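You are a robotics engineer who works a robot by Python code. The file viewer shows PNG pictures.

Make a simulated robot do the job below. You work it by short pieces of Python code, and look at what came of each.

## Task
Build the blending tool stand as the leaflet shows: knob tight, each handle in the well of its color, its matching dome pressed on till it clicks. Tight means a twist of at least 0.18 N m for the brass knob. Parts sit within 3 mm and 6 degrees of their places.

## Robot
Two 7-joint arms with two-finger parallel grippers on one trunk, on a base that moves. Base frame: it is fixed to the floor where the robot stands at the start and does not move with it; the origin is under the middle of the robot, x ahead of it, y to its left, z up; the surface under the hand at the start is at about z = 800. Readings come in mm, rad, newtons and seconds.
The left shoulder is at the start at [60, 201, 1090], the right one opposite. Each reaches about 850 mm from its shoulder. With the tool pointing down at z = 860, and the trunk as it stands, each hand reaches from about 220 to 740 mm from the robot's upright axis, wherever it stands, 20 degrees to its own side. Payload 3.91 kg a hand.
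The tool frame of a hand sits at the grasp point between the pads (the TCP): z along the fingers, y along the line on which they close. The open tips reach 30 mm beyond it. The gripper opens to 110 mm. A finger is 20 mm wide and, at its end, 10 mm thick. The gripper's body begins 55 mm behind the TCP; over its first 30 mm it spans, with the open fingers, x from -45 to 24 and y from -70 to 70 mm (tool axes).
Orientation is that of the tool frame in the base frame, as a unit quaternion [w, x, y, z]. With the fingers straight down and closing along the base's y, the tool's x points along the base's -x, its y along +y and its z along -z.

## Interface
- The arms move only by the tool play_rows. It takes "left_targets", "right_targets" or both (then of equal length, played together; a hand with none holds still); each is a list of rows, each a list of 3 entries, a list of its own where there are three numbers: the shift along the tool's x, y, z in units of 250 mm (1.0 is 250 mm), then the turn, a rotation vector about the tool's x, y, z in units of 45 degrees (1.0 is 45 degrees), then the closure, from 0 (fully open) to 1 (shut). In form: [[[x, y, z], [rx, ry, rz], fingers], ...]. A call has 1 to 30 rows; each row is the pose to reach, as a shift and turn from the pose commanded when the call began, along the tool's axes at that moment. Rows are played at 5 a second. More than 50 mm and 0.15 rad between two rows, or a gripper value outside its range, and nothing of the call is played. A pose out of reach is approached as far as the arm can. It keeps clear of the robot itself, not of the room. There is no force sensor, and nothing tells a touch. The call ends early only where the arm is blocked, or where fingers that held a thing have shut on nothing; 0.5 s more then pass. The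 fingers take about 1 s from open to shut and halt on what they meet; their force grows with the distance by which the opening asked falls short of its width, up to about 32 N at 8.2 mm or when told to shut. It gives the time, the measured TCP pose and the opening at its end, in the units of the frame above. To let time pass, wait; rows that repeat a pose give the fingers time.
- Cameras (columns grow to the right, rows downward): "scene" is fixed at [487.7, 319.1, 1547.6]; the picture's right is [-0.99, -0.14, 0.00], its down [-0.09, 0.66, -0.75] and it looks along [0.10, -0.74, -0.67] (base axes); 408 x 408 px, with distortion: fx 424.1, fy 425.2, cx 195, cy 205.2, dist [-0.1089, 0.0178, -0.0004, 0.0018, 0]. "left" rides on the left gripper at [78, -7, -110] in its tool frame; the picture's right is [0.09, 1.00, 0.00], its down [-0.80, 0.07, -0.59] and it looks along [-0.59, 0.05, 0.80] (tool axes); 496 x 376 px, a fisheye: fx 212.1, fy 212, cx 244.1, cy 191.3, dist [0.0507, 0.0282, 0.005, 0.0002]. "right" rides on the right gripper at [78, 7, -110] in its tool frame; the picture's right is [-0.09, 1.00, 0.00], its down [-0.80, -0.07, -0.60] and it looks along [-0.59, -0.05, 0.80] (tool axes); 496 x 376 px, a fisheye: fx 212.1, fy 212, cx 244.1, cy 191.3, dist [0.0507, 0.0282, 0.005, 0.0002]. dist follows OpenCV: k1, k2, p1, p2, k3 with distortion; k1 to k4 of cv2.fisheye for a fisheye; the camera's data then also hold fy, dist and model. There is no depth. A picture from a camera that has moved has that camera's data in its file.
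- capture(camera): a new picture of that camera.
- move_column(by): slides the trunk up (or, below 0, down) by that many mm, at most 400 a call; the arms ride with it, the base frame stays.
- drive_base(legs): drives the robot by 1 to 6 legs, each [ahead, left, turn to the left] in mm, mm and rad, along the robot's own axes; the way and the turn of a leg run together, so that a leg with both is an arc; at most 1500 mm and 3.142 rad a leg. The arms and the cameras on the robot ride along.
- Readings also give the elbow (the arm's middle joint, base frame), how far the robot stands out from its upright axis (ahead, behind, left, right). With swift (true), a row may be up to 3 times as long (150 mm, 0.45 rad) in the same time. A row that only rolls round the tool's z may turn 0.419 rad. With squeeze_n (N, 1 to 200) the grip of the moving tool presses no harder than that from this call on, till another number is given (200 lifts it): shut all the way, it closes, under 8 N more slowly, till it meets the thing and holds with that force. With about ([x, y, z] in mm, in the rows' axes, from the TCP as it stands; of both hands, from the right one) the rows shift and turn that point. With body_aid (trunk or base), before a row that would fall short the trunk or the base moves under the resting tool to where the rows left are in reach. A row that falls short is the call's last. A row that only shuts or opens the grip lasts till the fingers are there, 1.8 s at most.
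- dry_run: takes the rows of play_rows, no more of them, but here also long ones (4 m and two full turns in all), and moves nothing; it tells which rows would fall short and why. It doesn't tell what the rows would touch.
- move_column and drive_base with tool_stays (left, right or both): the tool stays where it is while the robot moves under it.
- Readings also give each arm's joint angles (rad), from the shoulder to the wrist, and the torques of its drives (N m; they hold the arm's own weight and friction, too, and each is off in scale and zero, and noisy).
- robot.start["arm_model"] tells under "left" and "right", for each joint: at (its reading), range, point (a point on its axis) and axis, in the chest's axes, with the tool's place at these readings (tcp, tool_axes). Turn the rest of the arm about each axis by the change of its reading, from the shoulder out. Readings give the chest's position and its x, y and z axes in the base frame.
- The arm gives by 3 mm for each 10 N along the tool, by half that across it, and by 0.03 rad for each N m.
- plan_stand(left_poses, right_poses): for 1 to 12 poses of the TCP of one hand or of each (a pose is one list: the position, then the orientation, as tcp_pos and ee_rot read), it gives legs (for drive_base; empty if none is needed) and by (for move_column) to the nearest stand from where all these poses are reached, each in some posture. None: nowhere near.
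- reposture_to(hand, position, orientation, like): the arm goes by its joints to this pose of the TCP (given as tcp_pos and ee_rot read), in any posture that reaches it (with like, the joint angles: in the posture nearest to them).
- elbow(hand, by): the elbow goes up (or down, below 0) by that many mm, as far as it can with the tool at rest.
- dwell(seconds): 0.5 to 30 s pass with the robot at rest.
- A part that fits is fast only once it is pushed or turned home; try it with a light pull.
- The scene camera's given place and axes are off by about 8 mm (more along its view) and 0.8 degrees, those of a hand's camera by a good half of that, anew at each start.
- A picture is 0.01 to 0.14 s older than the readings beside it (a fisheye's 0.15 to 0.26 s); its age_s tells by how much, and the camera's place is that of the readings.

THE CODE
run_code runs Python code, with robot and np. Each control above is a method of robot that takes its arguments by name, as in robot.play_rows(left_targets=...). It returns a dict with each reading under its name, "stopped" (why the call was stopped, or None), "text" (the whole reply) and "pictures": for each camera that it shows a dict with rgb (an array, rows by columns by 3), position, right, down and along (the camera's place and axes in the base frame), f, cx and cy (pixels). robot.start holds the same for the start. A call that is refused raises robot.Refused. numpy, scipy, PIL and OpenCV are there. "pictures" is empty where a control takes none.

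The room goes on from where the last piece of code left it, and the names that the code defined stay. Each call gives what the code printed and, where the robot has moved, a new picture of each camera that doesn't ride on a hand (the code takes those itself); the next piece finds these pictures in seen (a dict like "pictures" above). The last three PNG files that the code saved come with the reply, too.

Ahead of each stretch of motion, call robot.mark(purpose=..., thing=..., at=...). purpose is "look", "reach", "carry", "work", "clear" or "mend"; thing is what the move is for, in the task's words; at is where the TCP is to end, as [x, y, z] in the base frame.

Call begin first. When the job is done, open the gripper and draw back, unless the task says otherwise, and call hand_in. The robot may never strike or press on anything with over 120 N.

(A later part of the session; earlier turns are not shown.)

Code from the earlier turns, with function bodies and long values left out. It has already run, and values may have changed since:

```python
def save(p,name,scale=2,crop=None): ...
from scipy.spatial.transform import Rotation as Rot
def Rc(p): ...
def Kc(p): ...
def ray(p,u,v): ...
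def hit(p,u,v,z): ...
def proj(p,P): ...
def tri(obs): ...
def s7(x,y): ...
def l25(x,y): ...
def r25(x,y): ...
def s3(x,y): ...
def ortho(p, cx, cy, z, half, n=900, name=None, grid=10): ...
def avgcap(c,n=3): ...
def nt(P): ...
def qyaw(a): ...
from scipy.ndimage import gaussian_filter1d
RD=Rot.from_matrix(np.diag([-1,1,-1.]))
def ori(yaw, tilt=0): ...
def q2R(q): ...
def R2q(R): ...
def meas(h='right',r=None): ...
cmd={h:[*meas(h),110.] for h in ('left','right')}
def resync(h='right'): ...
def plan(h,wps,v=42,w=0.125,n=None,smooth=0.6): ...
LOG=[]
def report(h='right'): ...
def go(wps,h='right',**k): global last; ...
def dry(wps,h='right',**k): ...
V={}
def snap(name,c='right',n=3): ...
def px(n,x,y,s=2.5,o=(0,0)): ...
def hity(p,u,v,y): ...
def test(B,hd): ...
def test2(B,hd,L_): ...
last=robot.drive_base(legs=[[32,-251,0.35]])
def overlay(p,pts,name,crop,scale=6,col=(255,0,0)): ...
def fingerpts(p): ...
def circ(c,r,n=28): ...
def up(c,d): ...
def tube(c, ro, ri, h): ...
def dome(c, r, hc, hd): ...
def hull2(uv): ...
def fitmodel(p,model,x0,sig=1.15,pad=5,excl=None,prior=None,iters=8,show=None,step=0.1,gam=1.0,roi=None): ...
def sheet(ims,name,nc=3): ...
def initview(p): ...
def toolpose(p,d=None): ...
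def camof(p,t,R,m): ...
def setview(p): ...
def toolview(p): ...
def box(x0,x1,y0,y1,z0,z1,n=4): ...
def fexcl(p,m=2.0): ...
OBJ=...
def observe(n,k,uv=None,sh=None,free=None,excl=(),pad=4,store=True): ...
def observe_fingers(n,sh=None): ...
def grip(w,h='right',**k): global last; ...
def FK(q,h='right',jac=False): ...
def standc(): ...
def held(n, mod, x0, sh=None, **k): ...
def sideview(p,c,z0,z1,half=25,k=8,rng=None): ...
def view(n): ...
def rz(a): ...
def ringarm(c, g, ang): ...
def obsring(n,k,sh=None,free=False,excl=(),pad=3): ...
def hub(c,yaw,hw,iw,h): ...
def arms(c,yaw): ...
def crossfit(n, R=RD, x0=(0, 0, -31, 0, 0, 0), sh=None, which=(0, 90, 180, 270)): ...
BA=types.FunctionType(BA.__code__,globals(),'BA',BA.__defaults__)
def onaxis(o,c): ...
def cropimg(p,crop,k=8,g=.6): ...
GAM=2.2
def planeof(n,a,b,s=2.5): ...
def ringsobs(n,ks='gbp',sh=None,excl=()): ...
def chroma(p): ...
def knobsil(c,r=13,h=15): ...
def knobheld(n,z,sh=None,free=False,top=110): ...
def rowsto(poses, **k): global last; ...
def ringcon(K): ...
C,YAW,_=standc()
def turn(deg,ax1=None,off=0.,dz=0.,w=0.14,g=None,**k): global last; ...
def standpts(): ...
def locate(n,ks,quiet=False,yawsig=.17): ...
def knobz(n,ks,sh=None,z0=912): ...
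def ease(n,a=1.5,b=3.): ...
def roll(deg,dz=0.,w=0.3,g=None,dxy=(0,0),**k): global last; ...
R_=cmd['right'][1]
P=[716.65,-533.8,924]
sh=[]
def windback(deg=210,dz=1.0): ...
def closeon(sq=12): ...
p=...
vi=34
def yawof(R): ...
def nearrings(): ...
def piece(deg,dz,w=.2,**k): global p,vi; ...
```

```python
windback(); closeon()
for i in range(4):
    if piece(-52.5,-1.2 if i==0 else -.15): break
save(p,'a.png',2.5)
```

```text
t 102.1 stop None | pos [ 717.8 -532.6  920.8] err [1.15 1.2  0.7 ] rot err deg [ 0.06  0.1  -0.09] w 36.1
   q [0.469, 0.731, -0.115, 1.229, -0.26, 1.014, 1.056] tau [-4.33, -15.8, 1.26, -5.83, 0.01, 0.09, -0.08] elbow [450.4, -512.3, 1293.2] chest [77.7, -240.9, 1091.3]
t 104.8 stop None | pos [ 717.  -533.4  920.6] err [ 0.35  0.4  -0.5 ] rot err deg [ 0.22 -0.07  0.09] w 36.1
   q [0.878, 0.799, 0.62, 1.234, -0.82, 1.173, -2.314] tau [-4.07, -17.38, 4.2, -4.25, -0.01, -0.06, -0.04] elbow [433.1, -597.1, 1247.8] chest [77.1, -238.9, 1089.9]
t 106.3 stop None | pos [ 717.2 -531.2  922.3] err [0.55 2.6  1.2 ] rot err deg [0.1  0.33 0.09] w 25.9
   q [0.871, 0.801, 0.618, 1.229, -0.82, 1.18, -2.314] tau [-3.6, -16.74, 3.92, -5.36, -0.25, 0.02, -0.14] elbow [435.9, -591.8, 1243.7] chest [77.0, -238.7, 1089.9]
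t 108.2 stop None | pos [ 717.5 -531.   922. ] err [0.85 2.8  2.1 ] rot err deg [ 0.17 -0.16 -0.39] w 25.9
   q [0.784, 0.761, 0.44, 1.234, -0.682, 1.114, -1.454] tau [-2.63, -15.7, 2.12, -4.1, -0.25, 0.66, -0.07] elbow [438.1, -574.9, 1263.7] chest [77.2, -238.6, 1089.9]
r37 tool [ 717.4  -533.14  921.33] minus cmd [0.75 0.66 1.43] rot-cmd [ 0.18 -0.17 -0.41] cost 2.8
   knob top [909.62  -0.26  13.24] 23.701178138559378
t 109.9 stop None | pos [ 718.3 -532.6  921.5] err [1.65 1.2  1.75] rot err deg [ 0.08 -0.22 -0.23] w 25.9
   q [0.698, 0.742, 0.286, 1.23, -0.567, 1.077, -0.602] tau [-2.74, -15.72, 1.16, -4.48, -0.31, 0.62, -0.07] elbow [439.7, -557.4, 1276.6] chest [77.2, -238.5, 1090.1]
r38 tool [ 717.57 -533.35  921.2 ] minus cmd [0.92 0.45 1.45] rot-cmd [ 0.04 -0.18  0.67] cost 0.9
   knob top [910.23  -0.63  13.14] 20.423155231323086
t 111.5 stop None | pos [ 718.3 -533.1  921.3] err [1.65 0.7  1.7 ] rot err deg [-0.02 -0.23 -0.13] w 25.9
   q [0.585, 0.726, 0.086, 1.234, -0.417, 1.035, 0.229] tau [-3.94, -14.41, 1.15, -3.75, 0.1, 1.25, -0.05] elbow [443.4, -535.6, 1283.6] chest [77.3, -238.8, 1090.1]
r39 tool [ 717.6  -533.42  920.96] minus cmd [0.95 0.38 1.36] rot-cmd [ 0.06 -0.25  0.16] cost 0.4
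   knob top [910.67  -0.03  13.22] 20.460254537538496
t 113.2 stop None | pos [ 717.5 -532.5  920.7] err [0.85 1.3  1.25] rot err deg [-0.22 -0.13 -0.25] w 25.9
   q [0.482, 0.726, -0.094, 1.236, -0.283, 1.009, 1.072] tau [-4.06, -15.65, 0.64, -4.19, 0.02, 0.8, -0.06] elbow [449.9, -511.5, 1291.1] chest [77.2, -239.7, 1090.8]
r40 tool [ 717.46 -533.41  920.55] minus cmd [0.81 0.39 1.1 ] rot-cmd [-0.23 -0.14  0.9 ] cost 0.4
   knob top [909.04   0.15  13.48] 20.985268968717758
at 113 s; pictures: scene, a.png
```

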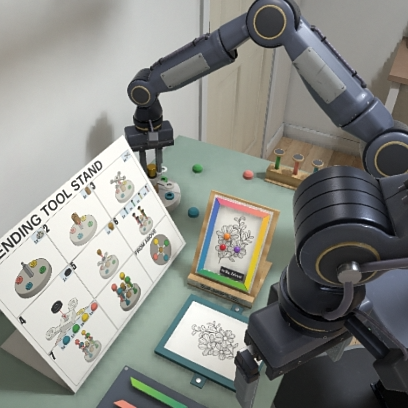

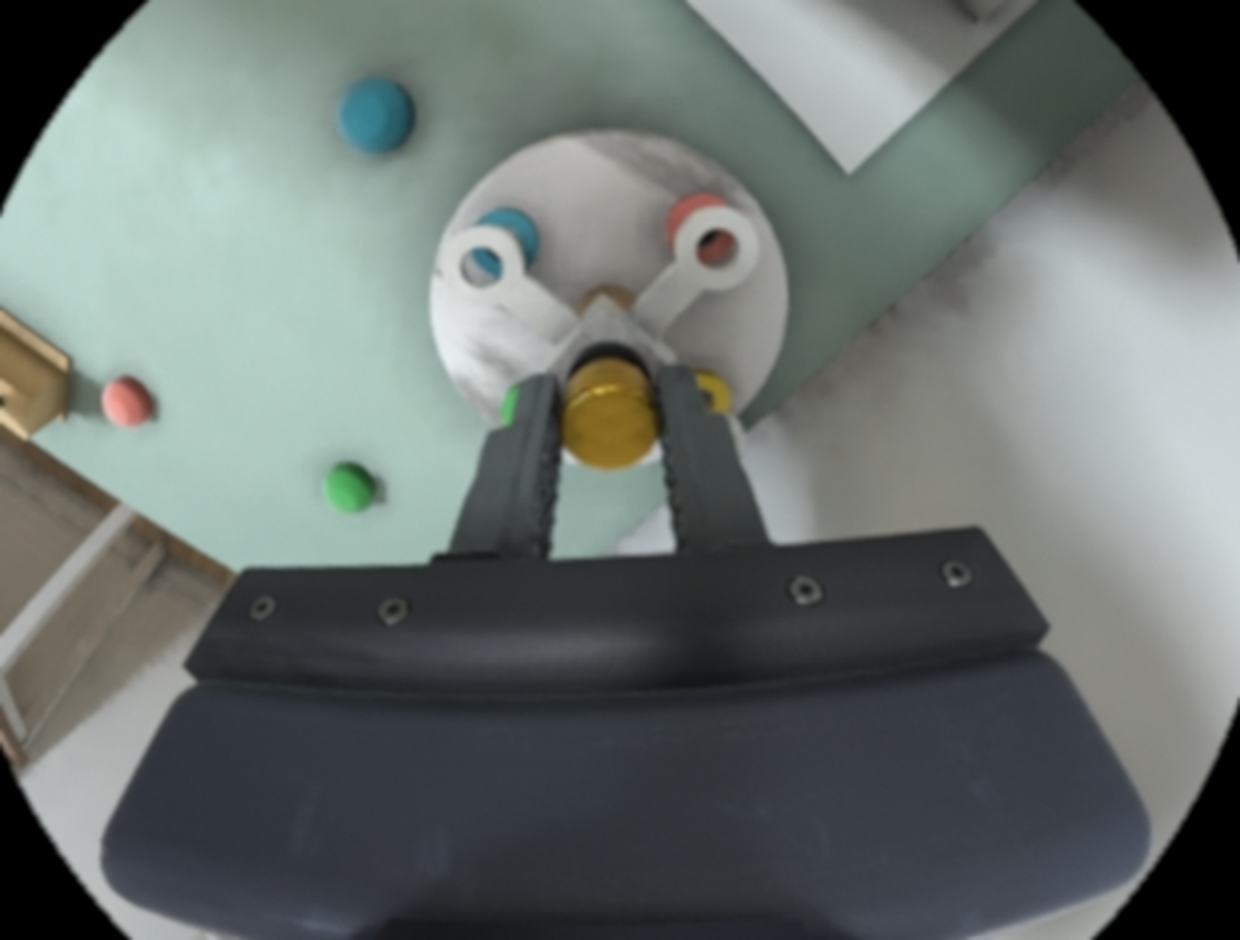

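```python
grip(36); roll(210,dz=.7,dxy=(.3,.1),w=.38); closeon()
for i in range(3):
    if piece(-70,-.7 if i==0 else -.25): break
save(p,'a.png',2.5)
```

```text
t 114.0 stop None | pos [ 715.6 -533.   920.4] err [-1.05  0.8   0.95] rot err deg [-0.12 -0.19  0.16] w 36.0
   q [0.48, 0.728, -0.094, 1.237, -0.283, 1.009, 1.066] tau [-4.75, -15.87, 1.7, -5.83, 0.0, 0.02, -0.11] elbow [449.9, -511.5, 1291.1] chest [76.8, -239.8, 1090.8]
t 116.7 stop None | pos [ 717. -532.  921.] err [0.05 1.7  0.85] rot err deg [0.07 0.22 0.2 ] w 36.0
   q [0.864, 0.799, 0.604, 1.225, -0.808, 1.178, -2.321] tau [-3.84, -17.52, 4.21, -4.34, 0.01, -0.04, -0.05] elbow [434.2, -593.8, 1248.0] chest [76.3, -240.0, 1091.0]
t 118.4 stop None | pos [ 717.  -532.1  920.8] err [0.05 1.6  0.65] rot err deg [-0.11  0.03  0.09] w 26.0
   q [0.864, 0.798, 0.6, 1.232, -0.812, 1.168, -2.316] tau [-5.08, -16.32, 4.35, -4.6, 0.16, -0.01, -0.04] elbow [433.4, -594.3, 1248.8] chest [76.2, -240.1, 1091.0]
t 121.2 stop None | pos [ 717.4 -532.1  920.5] err [0.45 1.6  1.05] rot err deg [0.02 0.16 0.05] w 26.0
   q [0.752, 0.757, 0.389, 1.227, -0.651, 1.108, -1.171] tau [-3.51, -16.95, 2.65, -5.7, -0.22, 0.07, -0.01] elbow [440.1, -567.0, 1265.1] chest [76.2, -239.7, 1091.2]
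r41 tool [ 717.42 -533.44  920.46] minus cmd [0.47 0.26 1.01] rot-cmd [-0.02  0.09 -0.08] cost 4.5
   knob top [909.12  -0.39  13.11] 20.696176616882664
t 123.5 stop None | pos [ 715.7 -533.4  919.6] err [-1.25  0.3   0.4 ] rot err deg [0.11 0.   0.04] w 26.0
   q [0.625, 0.731, 0.155, 1.229, -0.469, 1.054, -0.047] tau [-4.78, -16.61, 2.27, -4.84, 0.27, 0.22, -0.03] elbow [443.6, -541.9, 1280.3] chest [76.8, -240.3, 1089.9]
r42 tool [ 717.05 -533.48  920.36] minus cmd [0.1  0.22 1.16] rot-cmd [0.11 0.02 0.33] cost 1.8
   knob top [910.09  -0.4   13.16] 20.610913915711443
t 125.4 stop None | pos [ 715.5 -532.9  919.4] err [-1.45  0.8   0.45] rot err deg [-0.06 -0.1   0.32] w 26.3
   q [0.48, 0.73, -0.094, 1.234, -0.281, 1.009, 1.063] tau [-3.85, -15.75, 1.48, -6.13, 0.09, 0.08, 0.1] elbow [453.2, -515.7, 1293.8] chest [76.6, -239.7, 1090.0]
r43 tool [ 716.89 -532.71  920.15] minus cmd [-0.06  0.99  1.2 ] rot-cmd [-0.2  -0.11  2.41] cost 2.6
   knob top [908.81  -0.19  13.29] 21.097439879623494
at 125 s; pictures: scene, a.png
```

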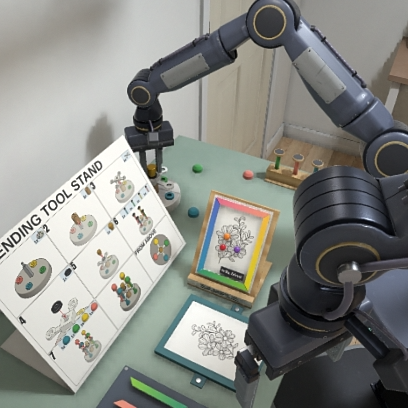

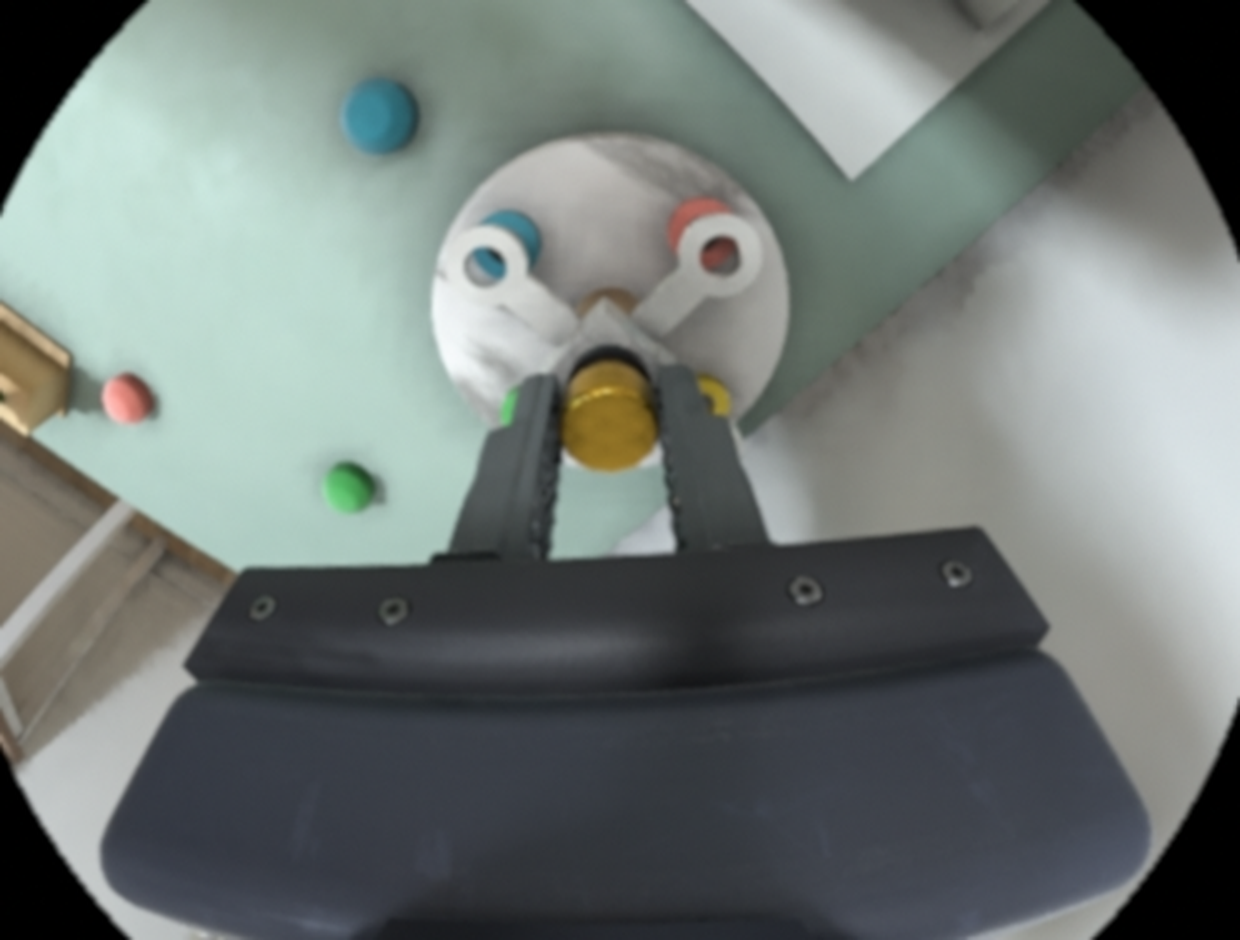

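```python
roll(-5,w=.06,squeeze_n=24)
p=view('r44'); vi=45
sheet([cropimg(V[n],(130,25,322,200),4,1) for n in ('r40','r43','r44')],'a.png',2)
```

```text
t 126.5 stop None | pos [ 715.6 -533.   919.4] err [-1.35  0.7   0.45] rot err deg [0.  0.  0.2] w 25.7
   q [0.469, 0.731, -0.113, 1.232, -0.264, 1.009, 1.14] tau [-5.81, -15.65, 1.64, -5.28, 0.39, 0.0, 0.09] elbow [450.7, -509.9, 1291.4] chest [76.6, -239.8, 1090.0]
at 127 s; pictures: scene, a.png
```

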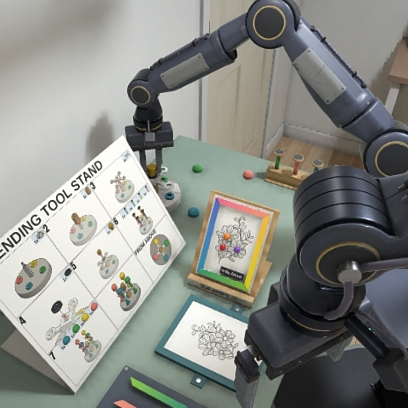

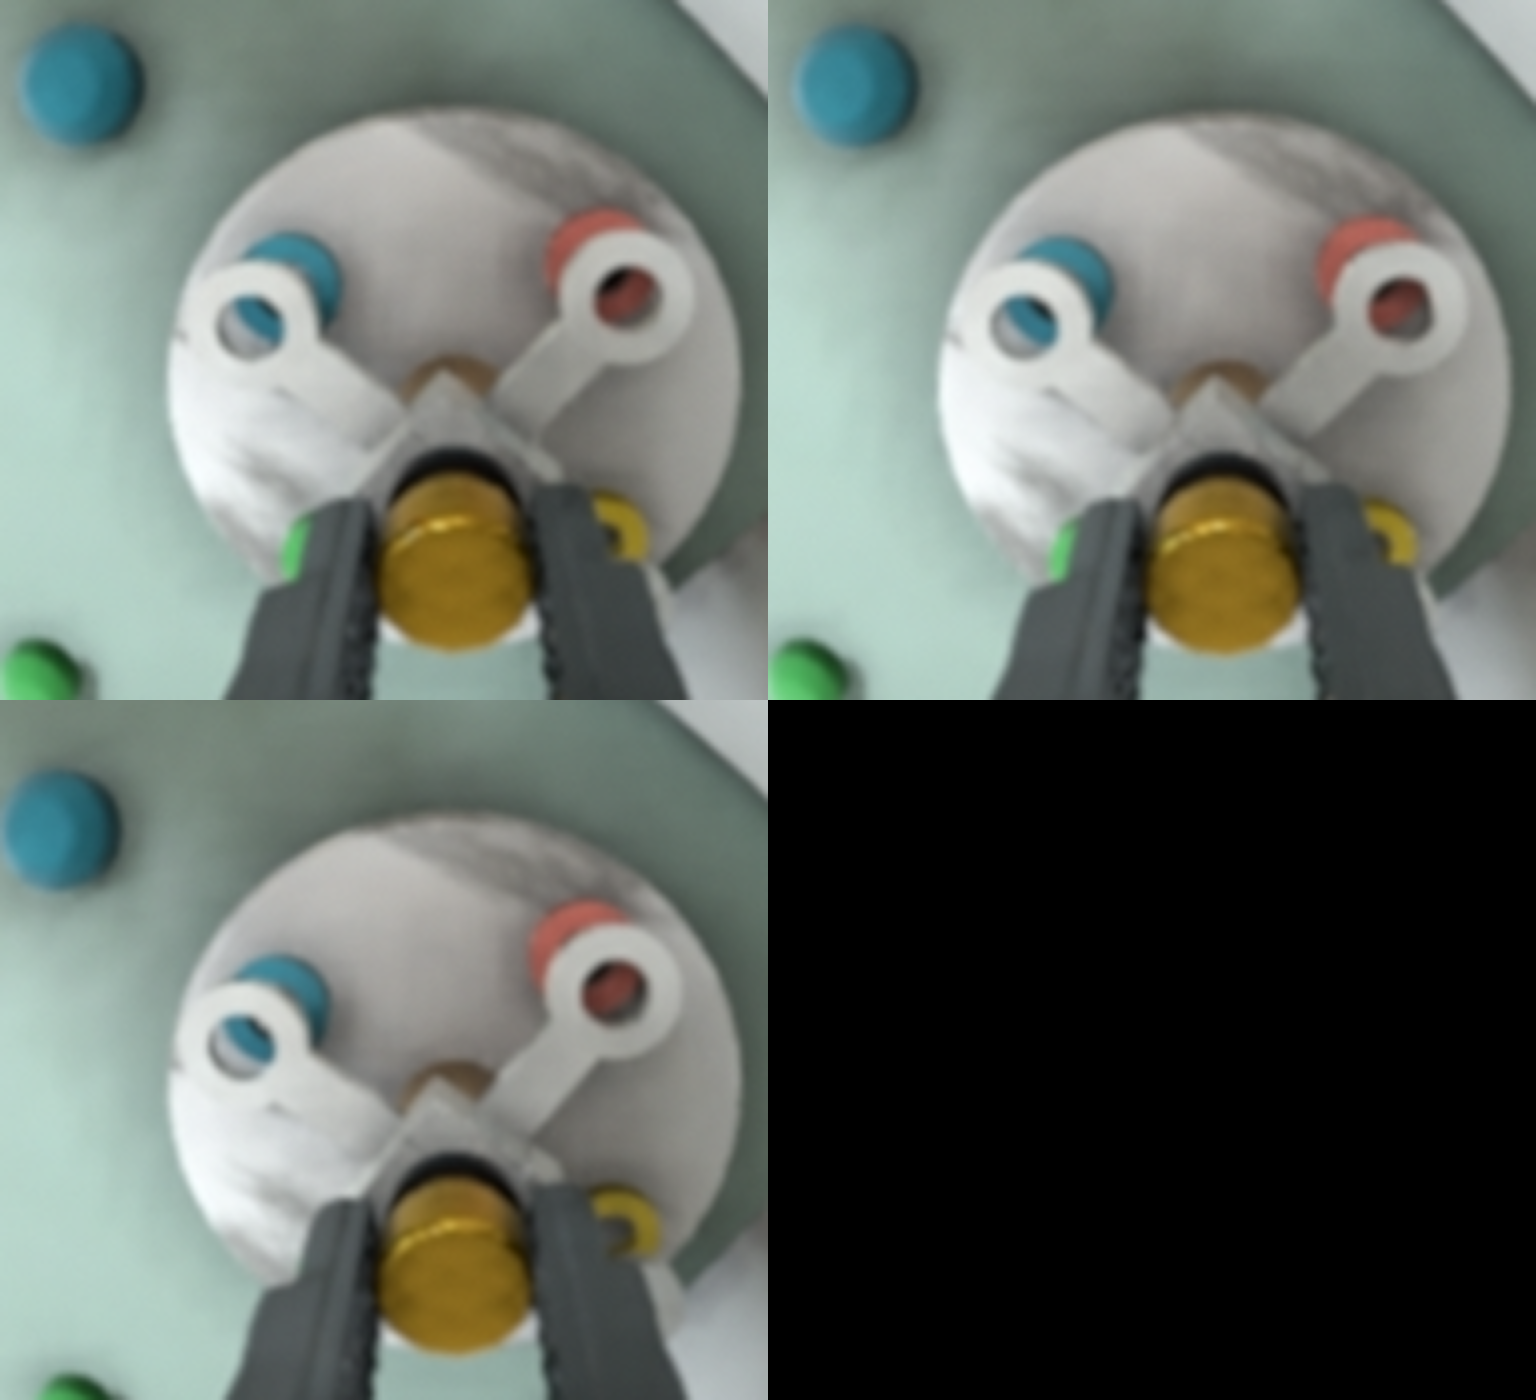

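```python
import io,contextlib
def pairobs(n,k,sh=None,excl=()):
    p=V[n]; cw=OBJ[k+'well'][0]; cr,mod,g=OBJ[k+'ring']
    with contextlib.redirect_stdout(io.StringIO()): obsring(n,k+'ring',pad=2,excl=excl)
    cr=hit(p,*p['obs'][k+'ring'],cr[2])
    x,e=fitmodel(p,lambda x:tube([x[0],x[1],cw[2]],12.5,6.75,8)[:3],cw[:2],sig=1,gam=GAM,show=sh,pad=3,prior=[5,5],
        excl=fexcl(p)+list(excl)+[hull2(proj(p,np.r_[circ(cr,14.2),circ(up(cr,-5),14.2)]))[1]])
    p['obs'][k+'well']=proj(p,[x[0],x[1],cw[2]]); d=cr[:2]-x; a=dict(y=0,p=90,b=180,g=270)[k]
    print(n,k,'well',x,'ring-well (radial,tangential)',rz(-YAW-a).apply(np.r_[d,0])[:2])
for n in ('r40','r43','r44'):
    for k in 'bp': pairobs(n,k)
grip(36); roll(60,dz=.5,dxy=(-.2,.2),w=.3); closeon(28)
for i in range(4):
    roll(-9,w=.08,dz=-.5 if i==0 else 0); n='r%d'%vi; vi+=1; p=view(n)
    for k in 'bp': pairobs(n,k)
    if last['right_joint torques'][6]>.2: break
save(p,'a.png',2.5)
```

```text
r40 b well [ 670.25 -516.89] ring-well (radial,tangential) [ 0.36 -0.04]
r40 p well [ 734.64 -486.08] ring-well (radial,tangential) [-0.7   0.56]
r43 b well [ 671.06 -516.06] ring-well (radial,tangential) [0.84 1.  ]
r43 p well [ 733.78 -486.32] ring-well (radial,tangential) [-0.22 -0.15]
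r44 b well [ 669.89 -515.73] ring-well (radial,tangential) [0.71 0.34]
r44 p well [ 733.06 -487.46] ring-well (radial,tangential) [ 0.16 -0.85]
t 127.5 stop None | pos [ 717.1 -531.1  920.4] err [0.15 2.6  1.45] rot err deg [-0.03  0.16  0.11] w 35.6
   q [0.469, 0.731, -0.113, 1.232, -0.262, 1.011, 1.143] tau [-4.53, -15.97, 1.44, -5.82, -0.01, 0.08, -0.1] elbow [450.7, -509.9, 1291.4] chest [76.6, -239.7, 1090.0]
t 129.2 stop None | pos [ 717.2 -531.9  921.6] err [0.45 1.6  2.15] rot err deg [0.01 0.11 0.13] w 35.6
   q [0.602, 0.728, 0.117, 1.232, -0.442, 1.045, 0.197] tau [-5.0, -16.1, 2.1, -5.44, 0.1, 0.14, -0.11] elbow [444.8, -540.0, 1283.6] chest [76.6, -240.5, 1090.1]
t 130.3 stop None | pos [ 716.9 -532.9  920.2] err [0.15 0.6  0.75] rot err deg [0.   0.   0.24] w 25.5
   q [0.602, 0.73, 0.115, 1.234, -0.442, 1.04, 0.197] tau [-5.48, -15.73, 2.72, -5.48, 0.27, 0.15, -0.14] elbow [444.8, -540.0, 1283.6] chest [76.6, -240.6, 1090.1]
t 131.6 stop None | pos [ 716.9 -532.8  920.2] err [0.15 0.7  1.25] rot err deg [-0.13 -0.09  0.24] w 25.5
   q [0.579, 0.728, 0.079, 1.236, -0.415, 1.035, 0.339] tau [-5.19, -15.85, 2.72, -4.23, 0.6, 0.37, 0.08] elbow [446.9, -534.1, 1286.4] chest [76.8, -240.7, 1090.1]
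r45 b well [ 668.22 -518.25] ring-well (radial,tangential) [-0.8  -3.38]
r45 p well [ 735.08 -486.02] ring-well (radial,tangential) [-0.42 -1.26]
t 132.6 stop None | pos [ 717.  -532.8  920.1] err [0.25 0.7  1.15] rot err deg [0.   0.   0.59] w 25.5
   q [0.56, 0.728, 0.045, 1.234, -0.389, 1.031, 0.475] tau [-5.93, -15.75, 2.62, -5.28, 0.58, 0.06, 0.14] elbow [447.9, -528.6, 1285.1] chest [76.6, -240.6, 1090.1]
r46 b well [ 670.89 -514.84] ring-well (radial,tangential) [0.81 0.84]
r46 p well [ 734.91 -486.55] ring-well (radial,tangential) [-0.01 -0.39]
t 133.7 stop None | pos [ 717.  -532.7  920.1] err [0.25 0.8  1.15] rot err deg [-0.14  0.29  0.89] w 25.5
   q [0.541, 0.73, 0.01, 1.227, -0.361, 1.033, 0.609] tau [-4.2, -16.01, 1.7, -6.12, 0.24, -0.03, 0.2] elbow [450.7, -524.3, 1288.4] chest [76.5, -240.5, 1090.1]
r47 b well [ 669.2 -515.8] ring-well (radial,tangential) [-0.43 -1.19]
r47 p well [ 734.66 -486.86] ring-well (radial,tangential) [0.13 0.5 ]
t 134.8 stop None | pos [ 717.  -532.6  920.2] err [0.25 0.9  1.25] rot err deg [0.04 0.11 0.72] w 25.5
   q [0.522, 0.73, -0.024, 1.229, -0.332, 1.025, 0.75] tau [-4.42, -16.52, 1.61, -5.62, 0.19, -0.19, 0.23] elbow [449.3, -521.8, 1289.5] chest [76.6, -240.4, 1090.1]
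r48 b well [ 671.73 -515.67] ring-well (radial,tangential) [1.12 1.7 ]
r48 p well [ 735.39 -486.42] ring-well (radial,tangential) [-0.59  1.42]
at 135 s; pictures: scene, a.png
```

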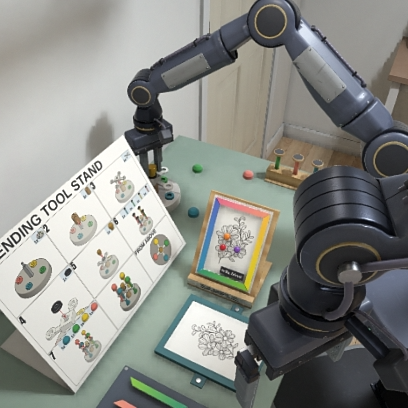

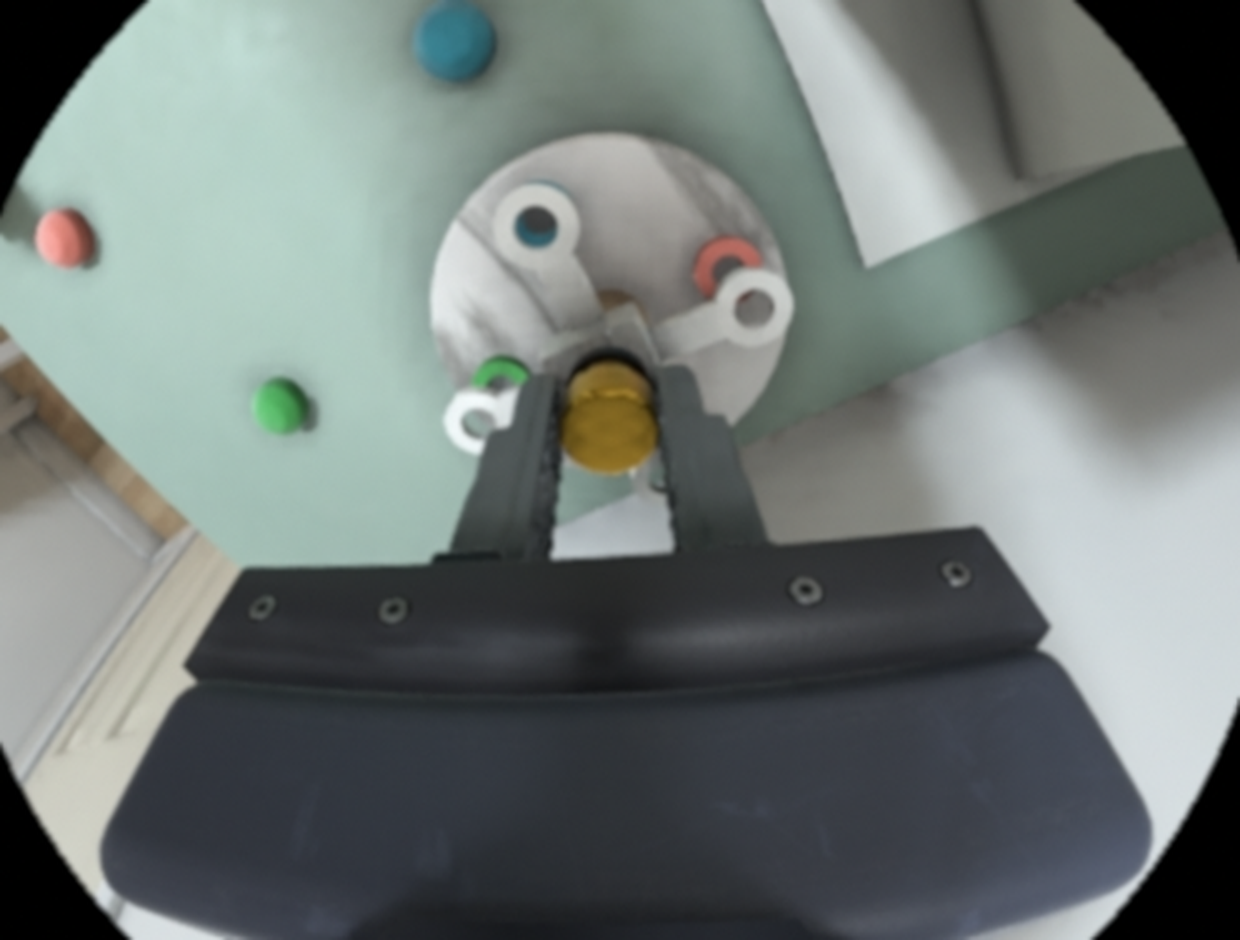

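```python
_plan=plan
def plan(h,wps,v=42,w=0.125,n=None,smooth=0.6,b=3.5):
    p0,Rr,g0=cmd[h]; pts=[np.r_[p0,0,0,0,g0]]
    for p,R,g in wps:
        pr=pts[-1]; pts.append(np.r_[pr[:3] if p is None else p, pr[3:6] if R is None else (Rr.inv()*R).as_rotvec(), pr[6] if g is None else g])
    pts=np.array(pts); d=np.diff(pts,axis=0)
    c=np.maximum(np.maximum(np.linalg.norm(d[:,:3],axis=1)/v,np.linalg.norm(d[:,3:6],axis=1)/w),1e-3)
    s=np.r_[0,np.cumsum(c)]; ss=np.linspace(0,s[-1],2001); D=np.array([np.interp(ss,s,pts[:,i]) for i in range(7)]).T
    if len(wps)>1 and smooth>0:
        E=np.r_[2*D[0]-D[:0:-1],D,2*D[-1]-D[-2::-1]]; D=gaussian_filter1d(E,min(smooth/s[-1]*2000,300),axis=0)[2000:4001]
    if n is None: n=int(np.ceil(s[-1]+1+b/2))
    Q=np.array([np.interp(ease(n,2,b)*s[-1],ss,D[:,i]) for i in range(7)]).T; Q[-1]=pts[-1]
    rows=[[(Rr.inv().apply(q[:3]-p0)/250).tolist(),(q[3:6]/(np.pi/4)).tolist(),float(np.clip(1-q[6]/110,0,1))] for q in Q]
    return rows,[pts[-1][:3].copy(),Rr*Rot.from_rotvec(pts[-1][3:6]),pts[-1][6]]
for n in list(V):
    if n[0]=='r' and int(n[1:])>=26: V[n]['obs']={}
robot.mark(purpose='clear',thing='brass knob',at=[717,-533,965])
grip(50)
p=view('r49')
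for k in 'gp': pairobs('r49',k)
for k in 'by': obsring('r49',k+'ring',pad=2)
print({k:OBJ[k][0] for k in ('gh','ph','bh','yh','gring','pring','bring','yring')}); V['r49']['obs']={}
print(nt(hit(*px('r7',1232,636),1066)),nt(hit(*px('r7',1100,322),930)))
H=OBJ['bh'][0]
wp=[([716.8,-533.5,975],None,None),([420,-620,985],ori(-20),None),([H[0],H[1]-.5,948],None,None)]
dry(wp+[([H[0],H[1],905],None,None),([H[0],H[1],1010],None,None)])
```

```text
t 135.7 stop None | pos [ 717.3 -532.6  920.2] err [0.55 0.9  1.25] rot err deg [0.09 0.21 0.1 ] w 49.6
   q [0.52, 0.73, -0.026, 1.227, -0.328, 1.026, 0.761] tau [-4.78, -16.06, 1.65, -5.86, -0.02, 0.09, -0.06] elbow [449.3, -521.8, 1289.5] chest [76.6, -240.4, 1090.1]
code14:46: RuntimeWarning: Mean of empty slice.
  A=np.array(cols,float).T; Aw=A*wt[:,None]; reg=np.array(reg); Ym=Y.mean(0)
numpy/_core/_methods.py:136: RuntimeWarning: invalid value encountered in divide
  ret = um.true_divide(
numpy/_core/fromnumeric.py:3860: RuntimeWarning: Mean of empty slice.
  return _methods._mean(a, axis=axis, dtype=dtype,
numpy/_core/_methods.py:144: RuntimeWarning: invalid value encountered in scalar divide
  ret = ret.dtype.type(ret / rcount)
code14:63: RuntimeWarning: Mean of empty slice.
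  return x,np.sqrt((E**2).mean())
r49 g well [ 700.79 -580.37] ring-well (radial,tangential) [ 0.53 -0.52]
r49 p well [ 734.57 -486.37] ring-well (radial,tangential) [-0.16  0.33]
r49 bring [ 669.95 -516.14] 24.2
r49 yring [ 763.51 -551.65] 5.6
{'gh': array([ 390.04, -672.24,  889.68]), 'ph': array([ 340.12, -655.57,  889.73]), 'bh': array([ 288.75, -637.54,  889.73]), 'yh': array([ 237.44, -619.31,  889.72]), 'gring': array([ 700.12, -580.7 ,  867.77]), 'pring': array([ 733.87, -486.55,  867.41]), 'bring': array([ 669.93, -516.73,  867.57]), 'yring': array([ 764.02, -550.5 ,  867.61])}
[ 847.87 -148.42 1066.  ] [843.64 -56.37 930.  ]
19 every row is in reach
at 136 s; pictures: scene
```

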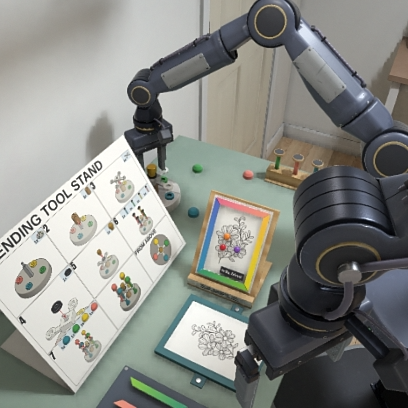

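```python
robot.mark(purpose='reach',thing='blue handle',at=[289,-638,908])
go(wp,v=40,smooth=.45)
p=view('r50'); save(p,'a.png',2.5); save(p,'b.png',7,(170,20,320,220))
```

```text
t 139.9 stop None | pos [ 290.1 -637.1  946.9] err [ 1.35  0.94 -1.1 ] rot err deg [ 0.11 -0.02 -0.15] w 49.6
   q [1.0, -0.127, -0.506, 2.344, -0.152, 0.565, -0.7] tau [0.29, -5.12, 0.44, -4.06, 0.03, 0.07, -0.11] elbow [206.9, -491.7, 1419.6] chest [75.9, -239.5, 1090.5]
at 140 s; pictures: scene, a.png, b.png
```

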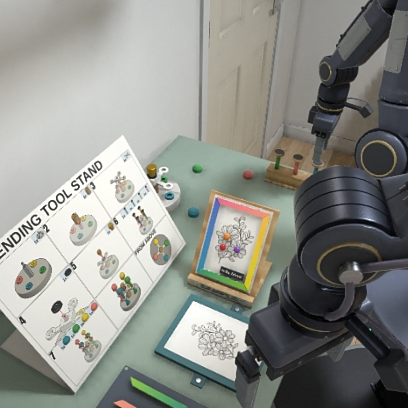

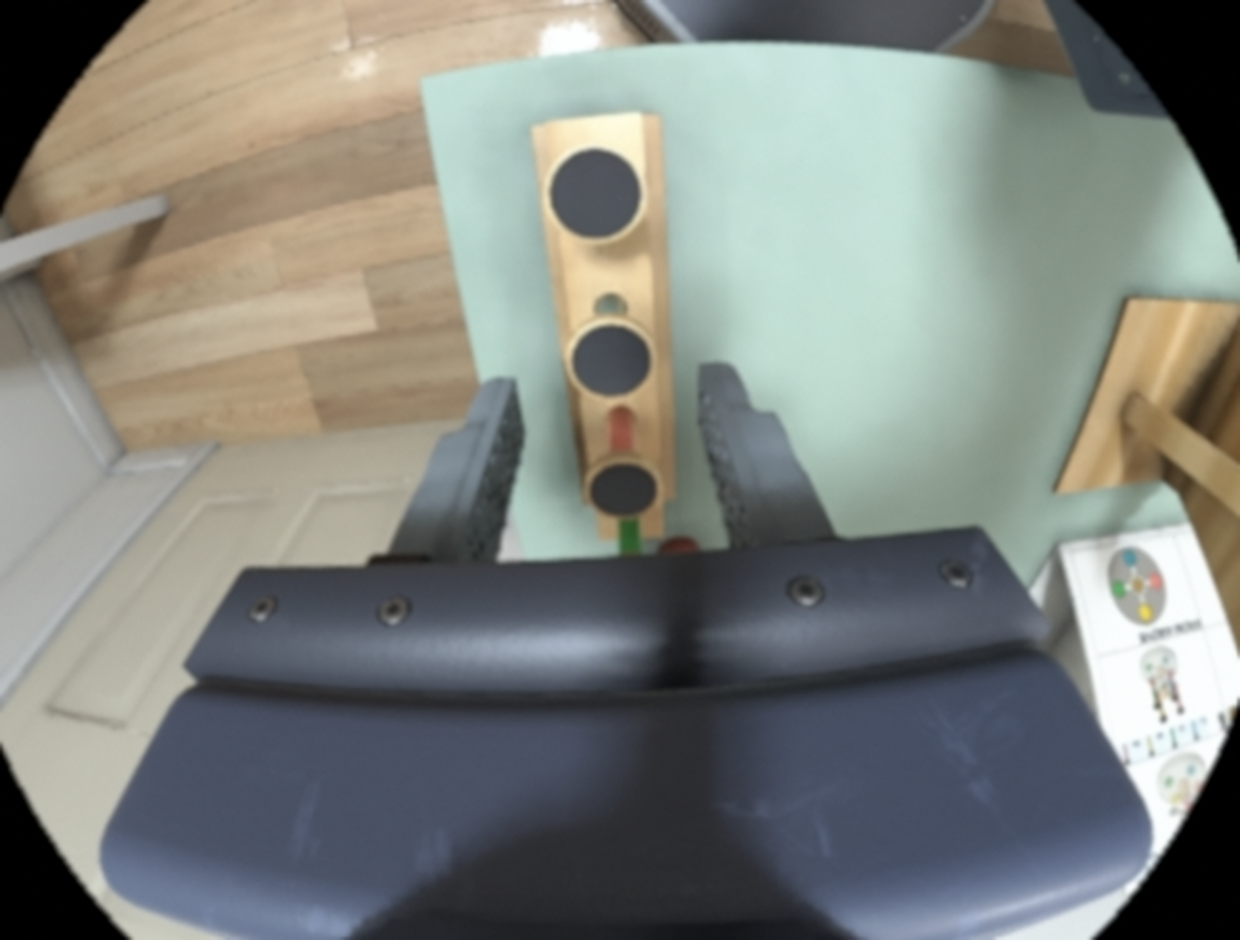

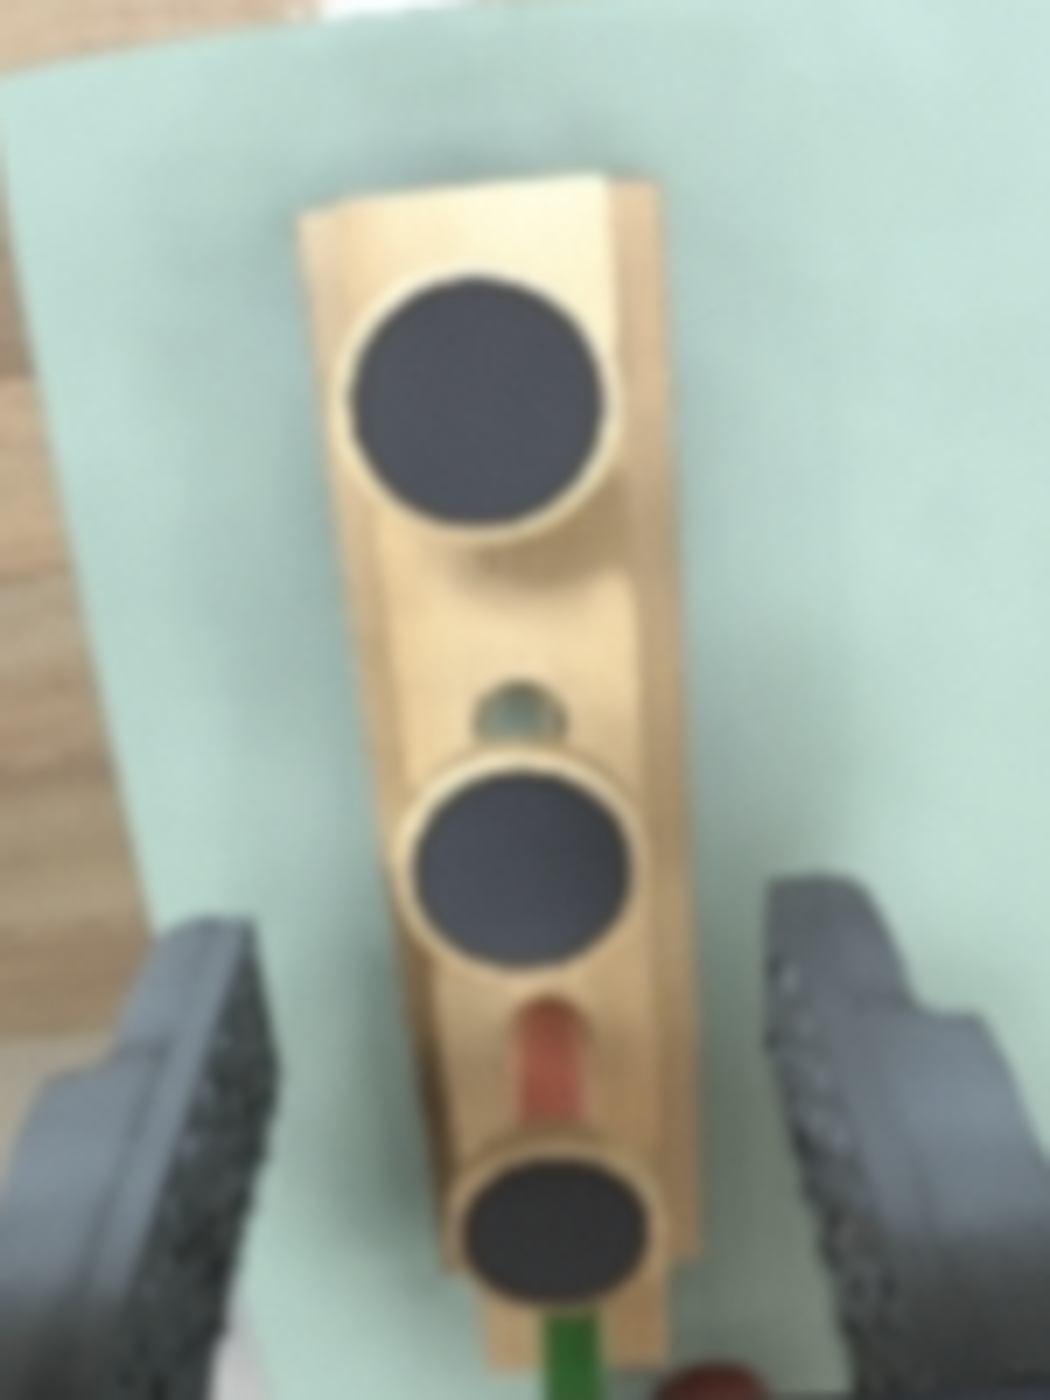

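```python
def head(c,g): return tube(up(c,-g[3]),g[0],0,g[2])+[[np.r_[circ(c,g[1]),circ(up(c,-g[3]),g[1])]]]
for k in 'gpby': OBJ[k+'h'][1]=head; OBJ[k+'h'][2]=[15,13,5,1.]
sh=[]
for k in 'ybp': observe('r50',k+'h',sh=sh,free=[0,1,3],pad=2)
for n in ('r0','r1'):
    for k in 'ybpg': observe(n,k+'h',pad=1)
BA(verbose=False,extra=ringcon); print({k:OBJ[k][0] for k in ('gh','ph','bh','yh','gring','gwell')},toolpose(p)[0],cmd['right'][0])
sheet(sh,'a.png')
sheet([sideview(V['r1'],OBJ[k][0],795,910,25,7,(0,255)) for k in ('gh','bh')]+[sideview(V['r25'],OBJ['gh'][0],795,910,25,7,(0,255)),sideview(V['s1'],hit(*s7(1107,188),889.7),795,910,25,7,(0,255))],'b.png',4)
print(tri([px('r22',1077,102),px('r12',96,303)]),tri([px('r50',521,722,7,(170,20)),px('r1',215,248)]))
```

```text
r50 yh [ 239.63 -618.98   14.32   13.51    2.16] z 889.7 rms 5.8
r50 bh [ 291.52 -637.69   15.23   12.69    3.51] z 889.7 rms 14.3
r50 ph [ 342.69 -655.23   14.34   13.09    1.13] z 889.7 rms 5.6
r0 yh [ 237.63 -619.29] z 889.7 rms 4.6
r0 bh [ 288.63 -637.29] z 889.7 rms 6.0
r0 ph [ 341.08 -654.2 ] z 889.7 rms 4.8
r0 gh [ 390.9  -673.47] z 889.7 rms 8.2
r1 yh [ 236.96 -620.  ] z 889.7 rms 8.9
r1 bh [ 289.11 -636.26] z 889.7 rms 12.0
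r1 ph [ 339.52 -656.59] z 889.7 rms 8.9
r1 gh [ 390.64 -669.81] z 889.7 rms 11.8
cost 151.4723218970391 dof 248 mount [-7.66 -0.94  4.32 -0.15 -0.01 -0.57] +- [0.41 0.34 0.53 0.1  0.12 0.09] wo,pre [ 0.51  0.   -0.88  0.06]
{'gh': array([ 390.9 , -670.18,  891.42]), 'ph': array([ 340.68, -654.32,  891.44]), 'bh': array([ 289.77, -636.94,  891.39]), 'yh': array([ 238.48, -618.71,  891.51]), 'gring': array([ 700.14, -580.71,  867.81]), 'gwell': array([ 700.4 , -580.17,  833.46])} [ 288.98 -637.2   947.55] [ 288.75 -638.04  948.  ]
(array([ 390.86, -673.48,  836.11]), [array([-0.2,  0.2]), array([-0.2, -0.1])]) (array([ 290.13, -637.07,  835.73]), [array([-0.2,  0.9]), array([ 0. , -0.5])])
at 140 s; pictures: a.png, b.png
```

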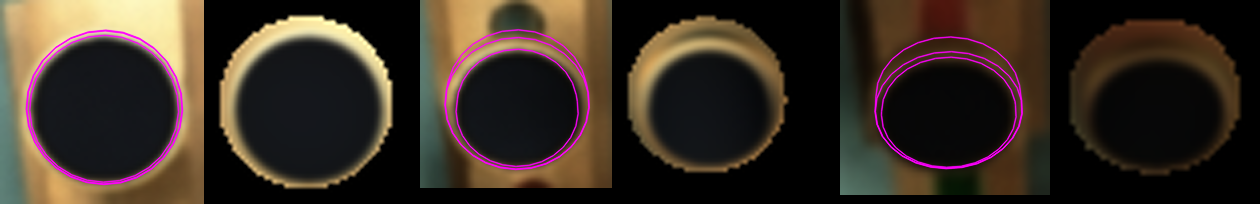

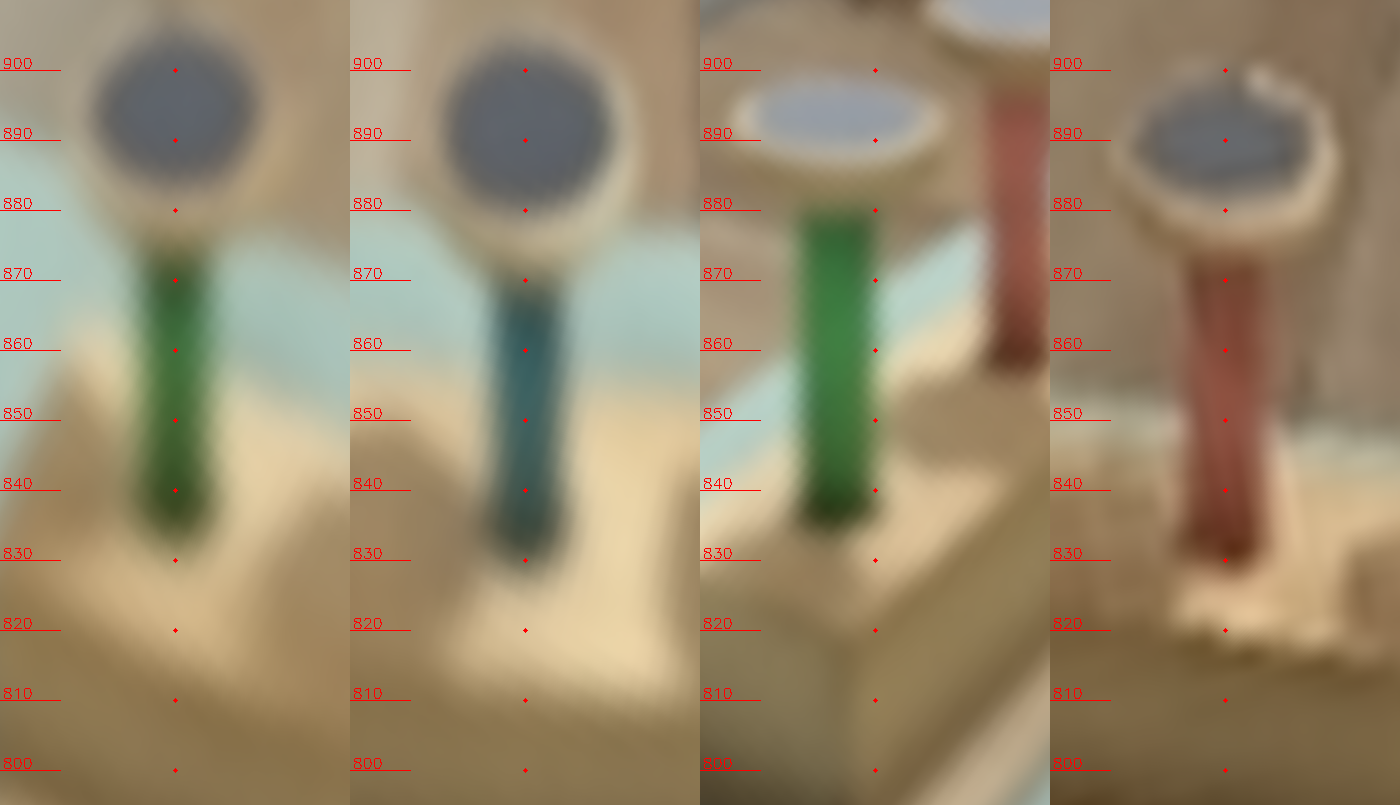

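```python
go([([289.7,-637.8,908.5],None,44)],v=22)
grip(0,squeeze_n=25)
p=view('r51'); sh=[]
def headheld(n,z,sh=None): return held(n,lambda x:[[circ([x[0],x[1],z],x[2])]],[0,0,13.2],sh,pad=1.5)
print(headheld('r51',-17,sh)); save(p,'a.png',8,(180,90,310,220))
```

```text
t 141.4 stop None | pos [ 290.4 -637.2  909. ] err [0.7 0.6 0.5] rot err deg [ 0.13  0.09 -0.28] w 44.5
   q [0.997, 0.042, -0.555, 2.367, 0.033, 0.391, -0.874] tau [-0.09, -6.34, 0.46, -3.21, 0.02, -0.01, -0.05] elbow [249.6, -528.3, 1401.1] chest [75.9, -239.5, 1090.5]
t 142.8 stop None | pos [ 290.  -637.4  909.4] err [0.3 0.4 0.9] rot err deg [ 0.23 -0.04 -0.15] w 28.2
   q [1.002, 0.042, -0.557, 2.367, 0.045, 0.394, -0.892] tau [0.11, -5.88, -0.18, -2.94, -0.07, -0.02, -0.1] elbow [250.1, -526.4, 1404.5] chest [76.0, -239.4, 1090.5]
(array([-1.03, -0.  , 13.55]), np.float64(3.6570688199639636))
at 143 s; pictures: scene, a.png
```

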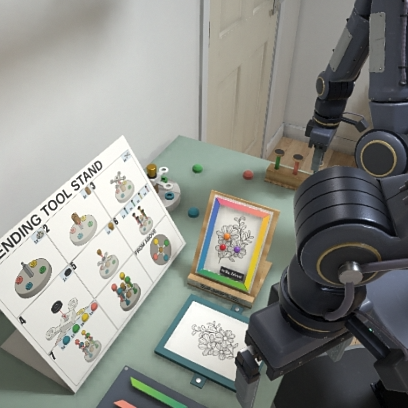

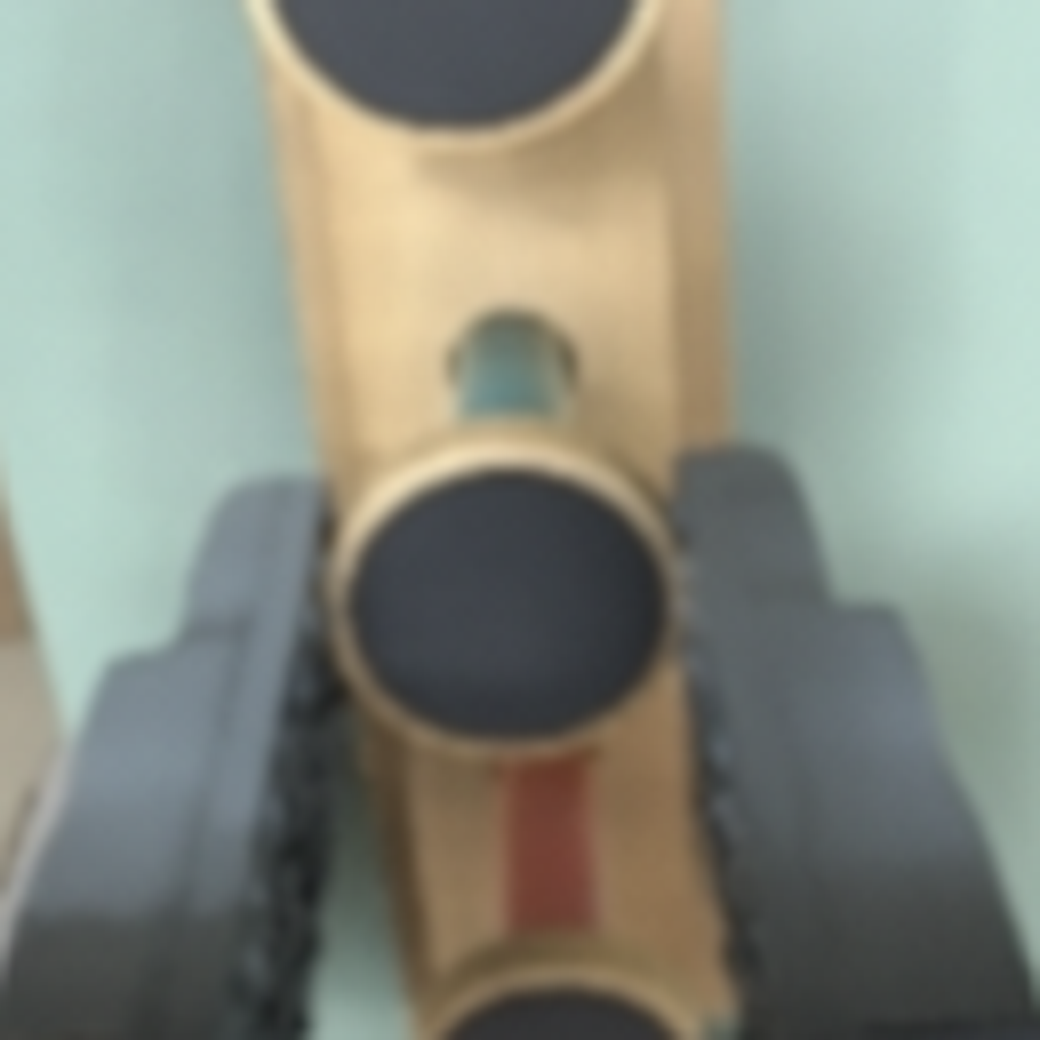

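```python
robot.mark(purpose='carry',thing='blue handle',at=[670,-517,928])
P0=cmd['right'][0]
go([(P0+[0,0,100],None,None),([671.0,-517.6,1008],ori(-20),None),([671.0,-517.6,982],None,None)],v=34,smooth=.45)
p=view('r52'); print(headheld('r52',-17)); save(p,'a.png',8,(170,80,320,220)); save(snap('s2','scene'),'b.png',10,(130,120,220,220))
```

```text
t 147.4 stop None | pos [ 671.1 -517.   982.1] err [0.1 0.6 0.1] rot err deg [ 0.13  0.09 -0.15] w 28.2
   q [0.623, 0.52, 0.204, 1.429, -0.468, 1.089, 0.443] tau [-3.69, -14.73, 2.75, -5.62, 0.03, 0.07, -0.13] elbow [392.6, -540.5, 1332.4] chest [76.1, -240.2, 1090.2]
(array([-0.74, -0.05, 13.88]), np.float64(2.3910305459948247))
at 147 s; pictures: scene, a.png, b.png
```

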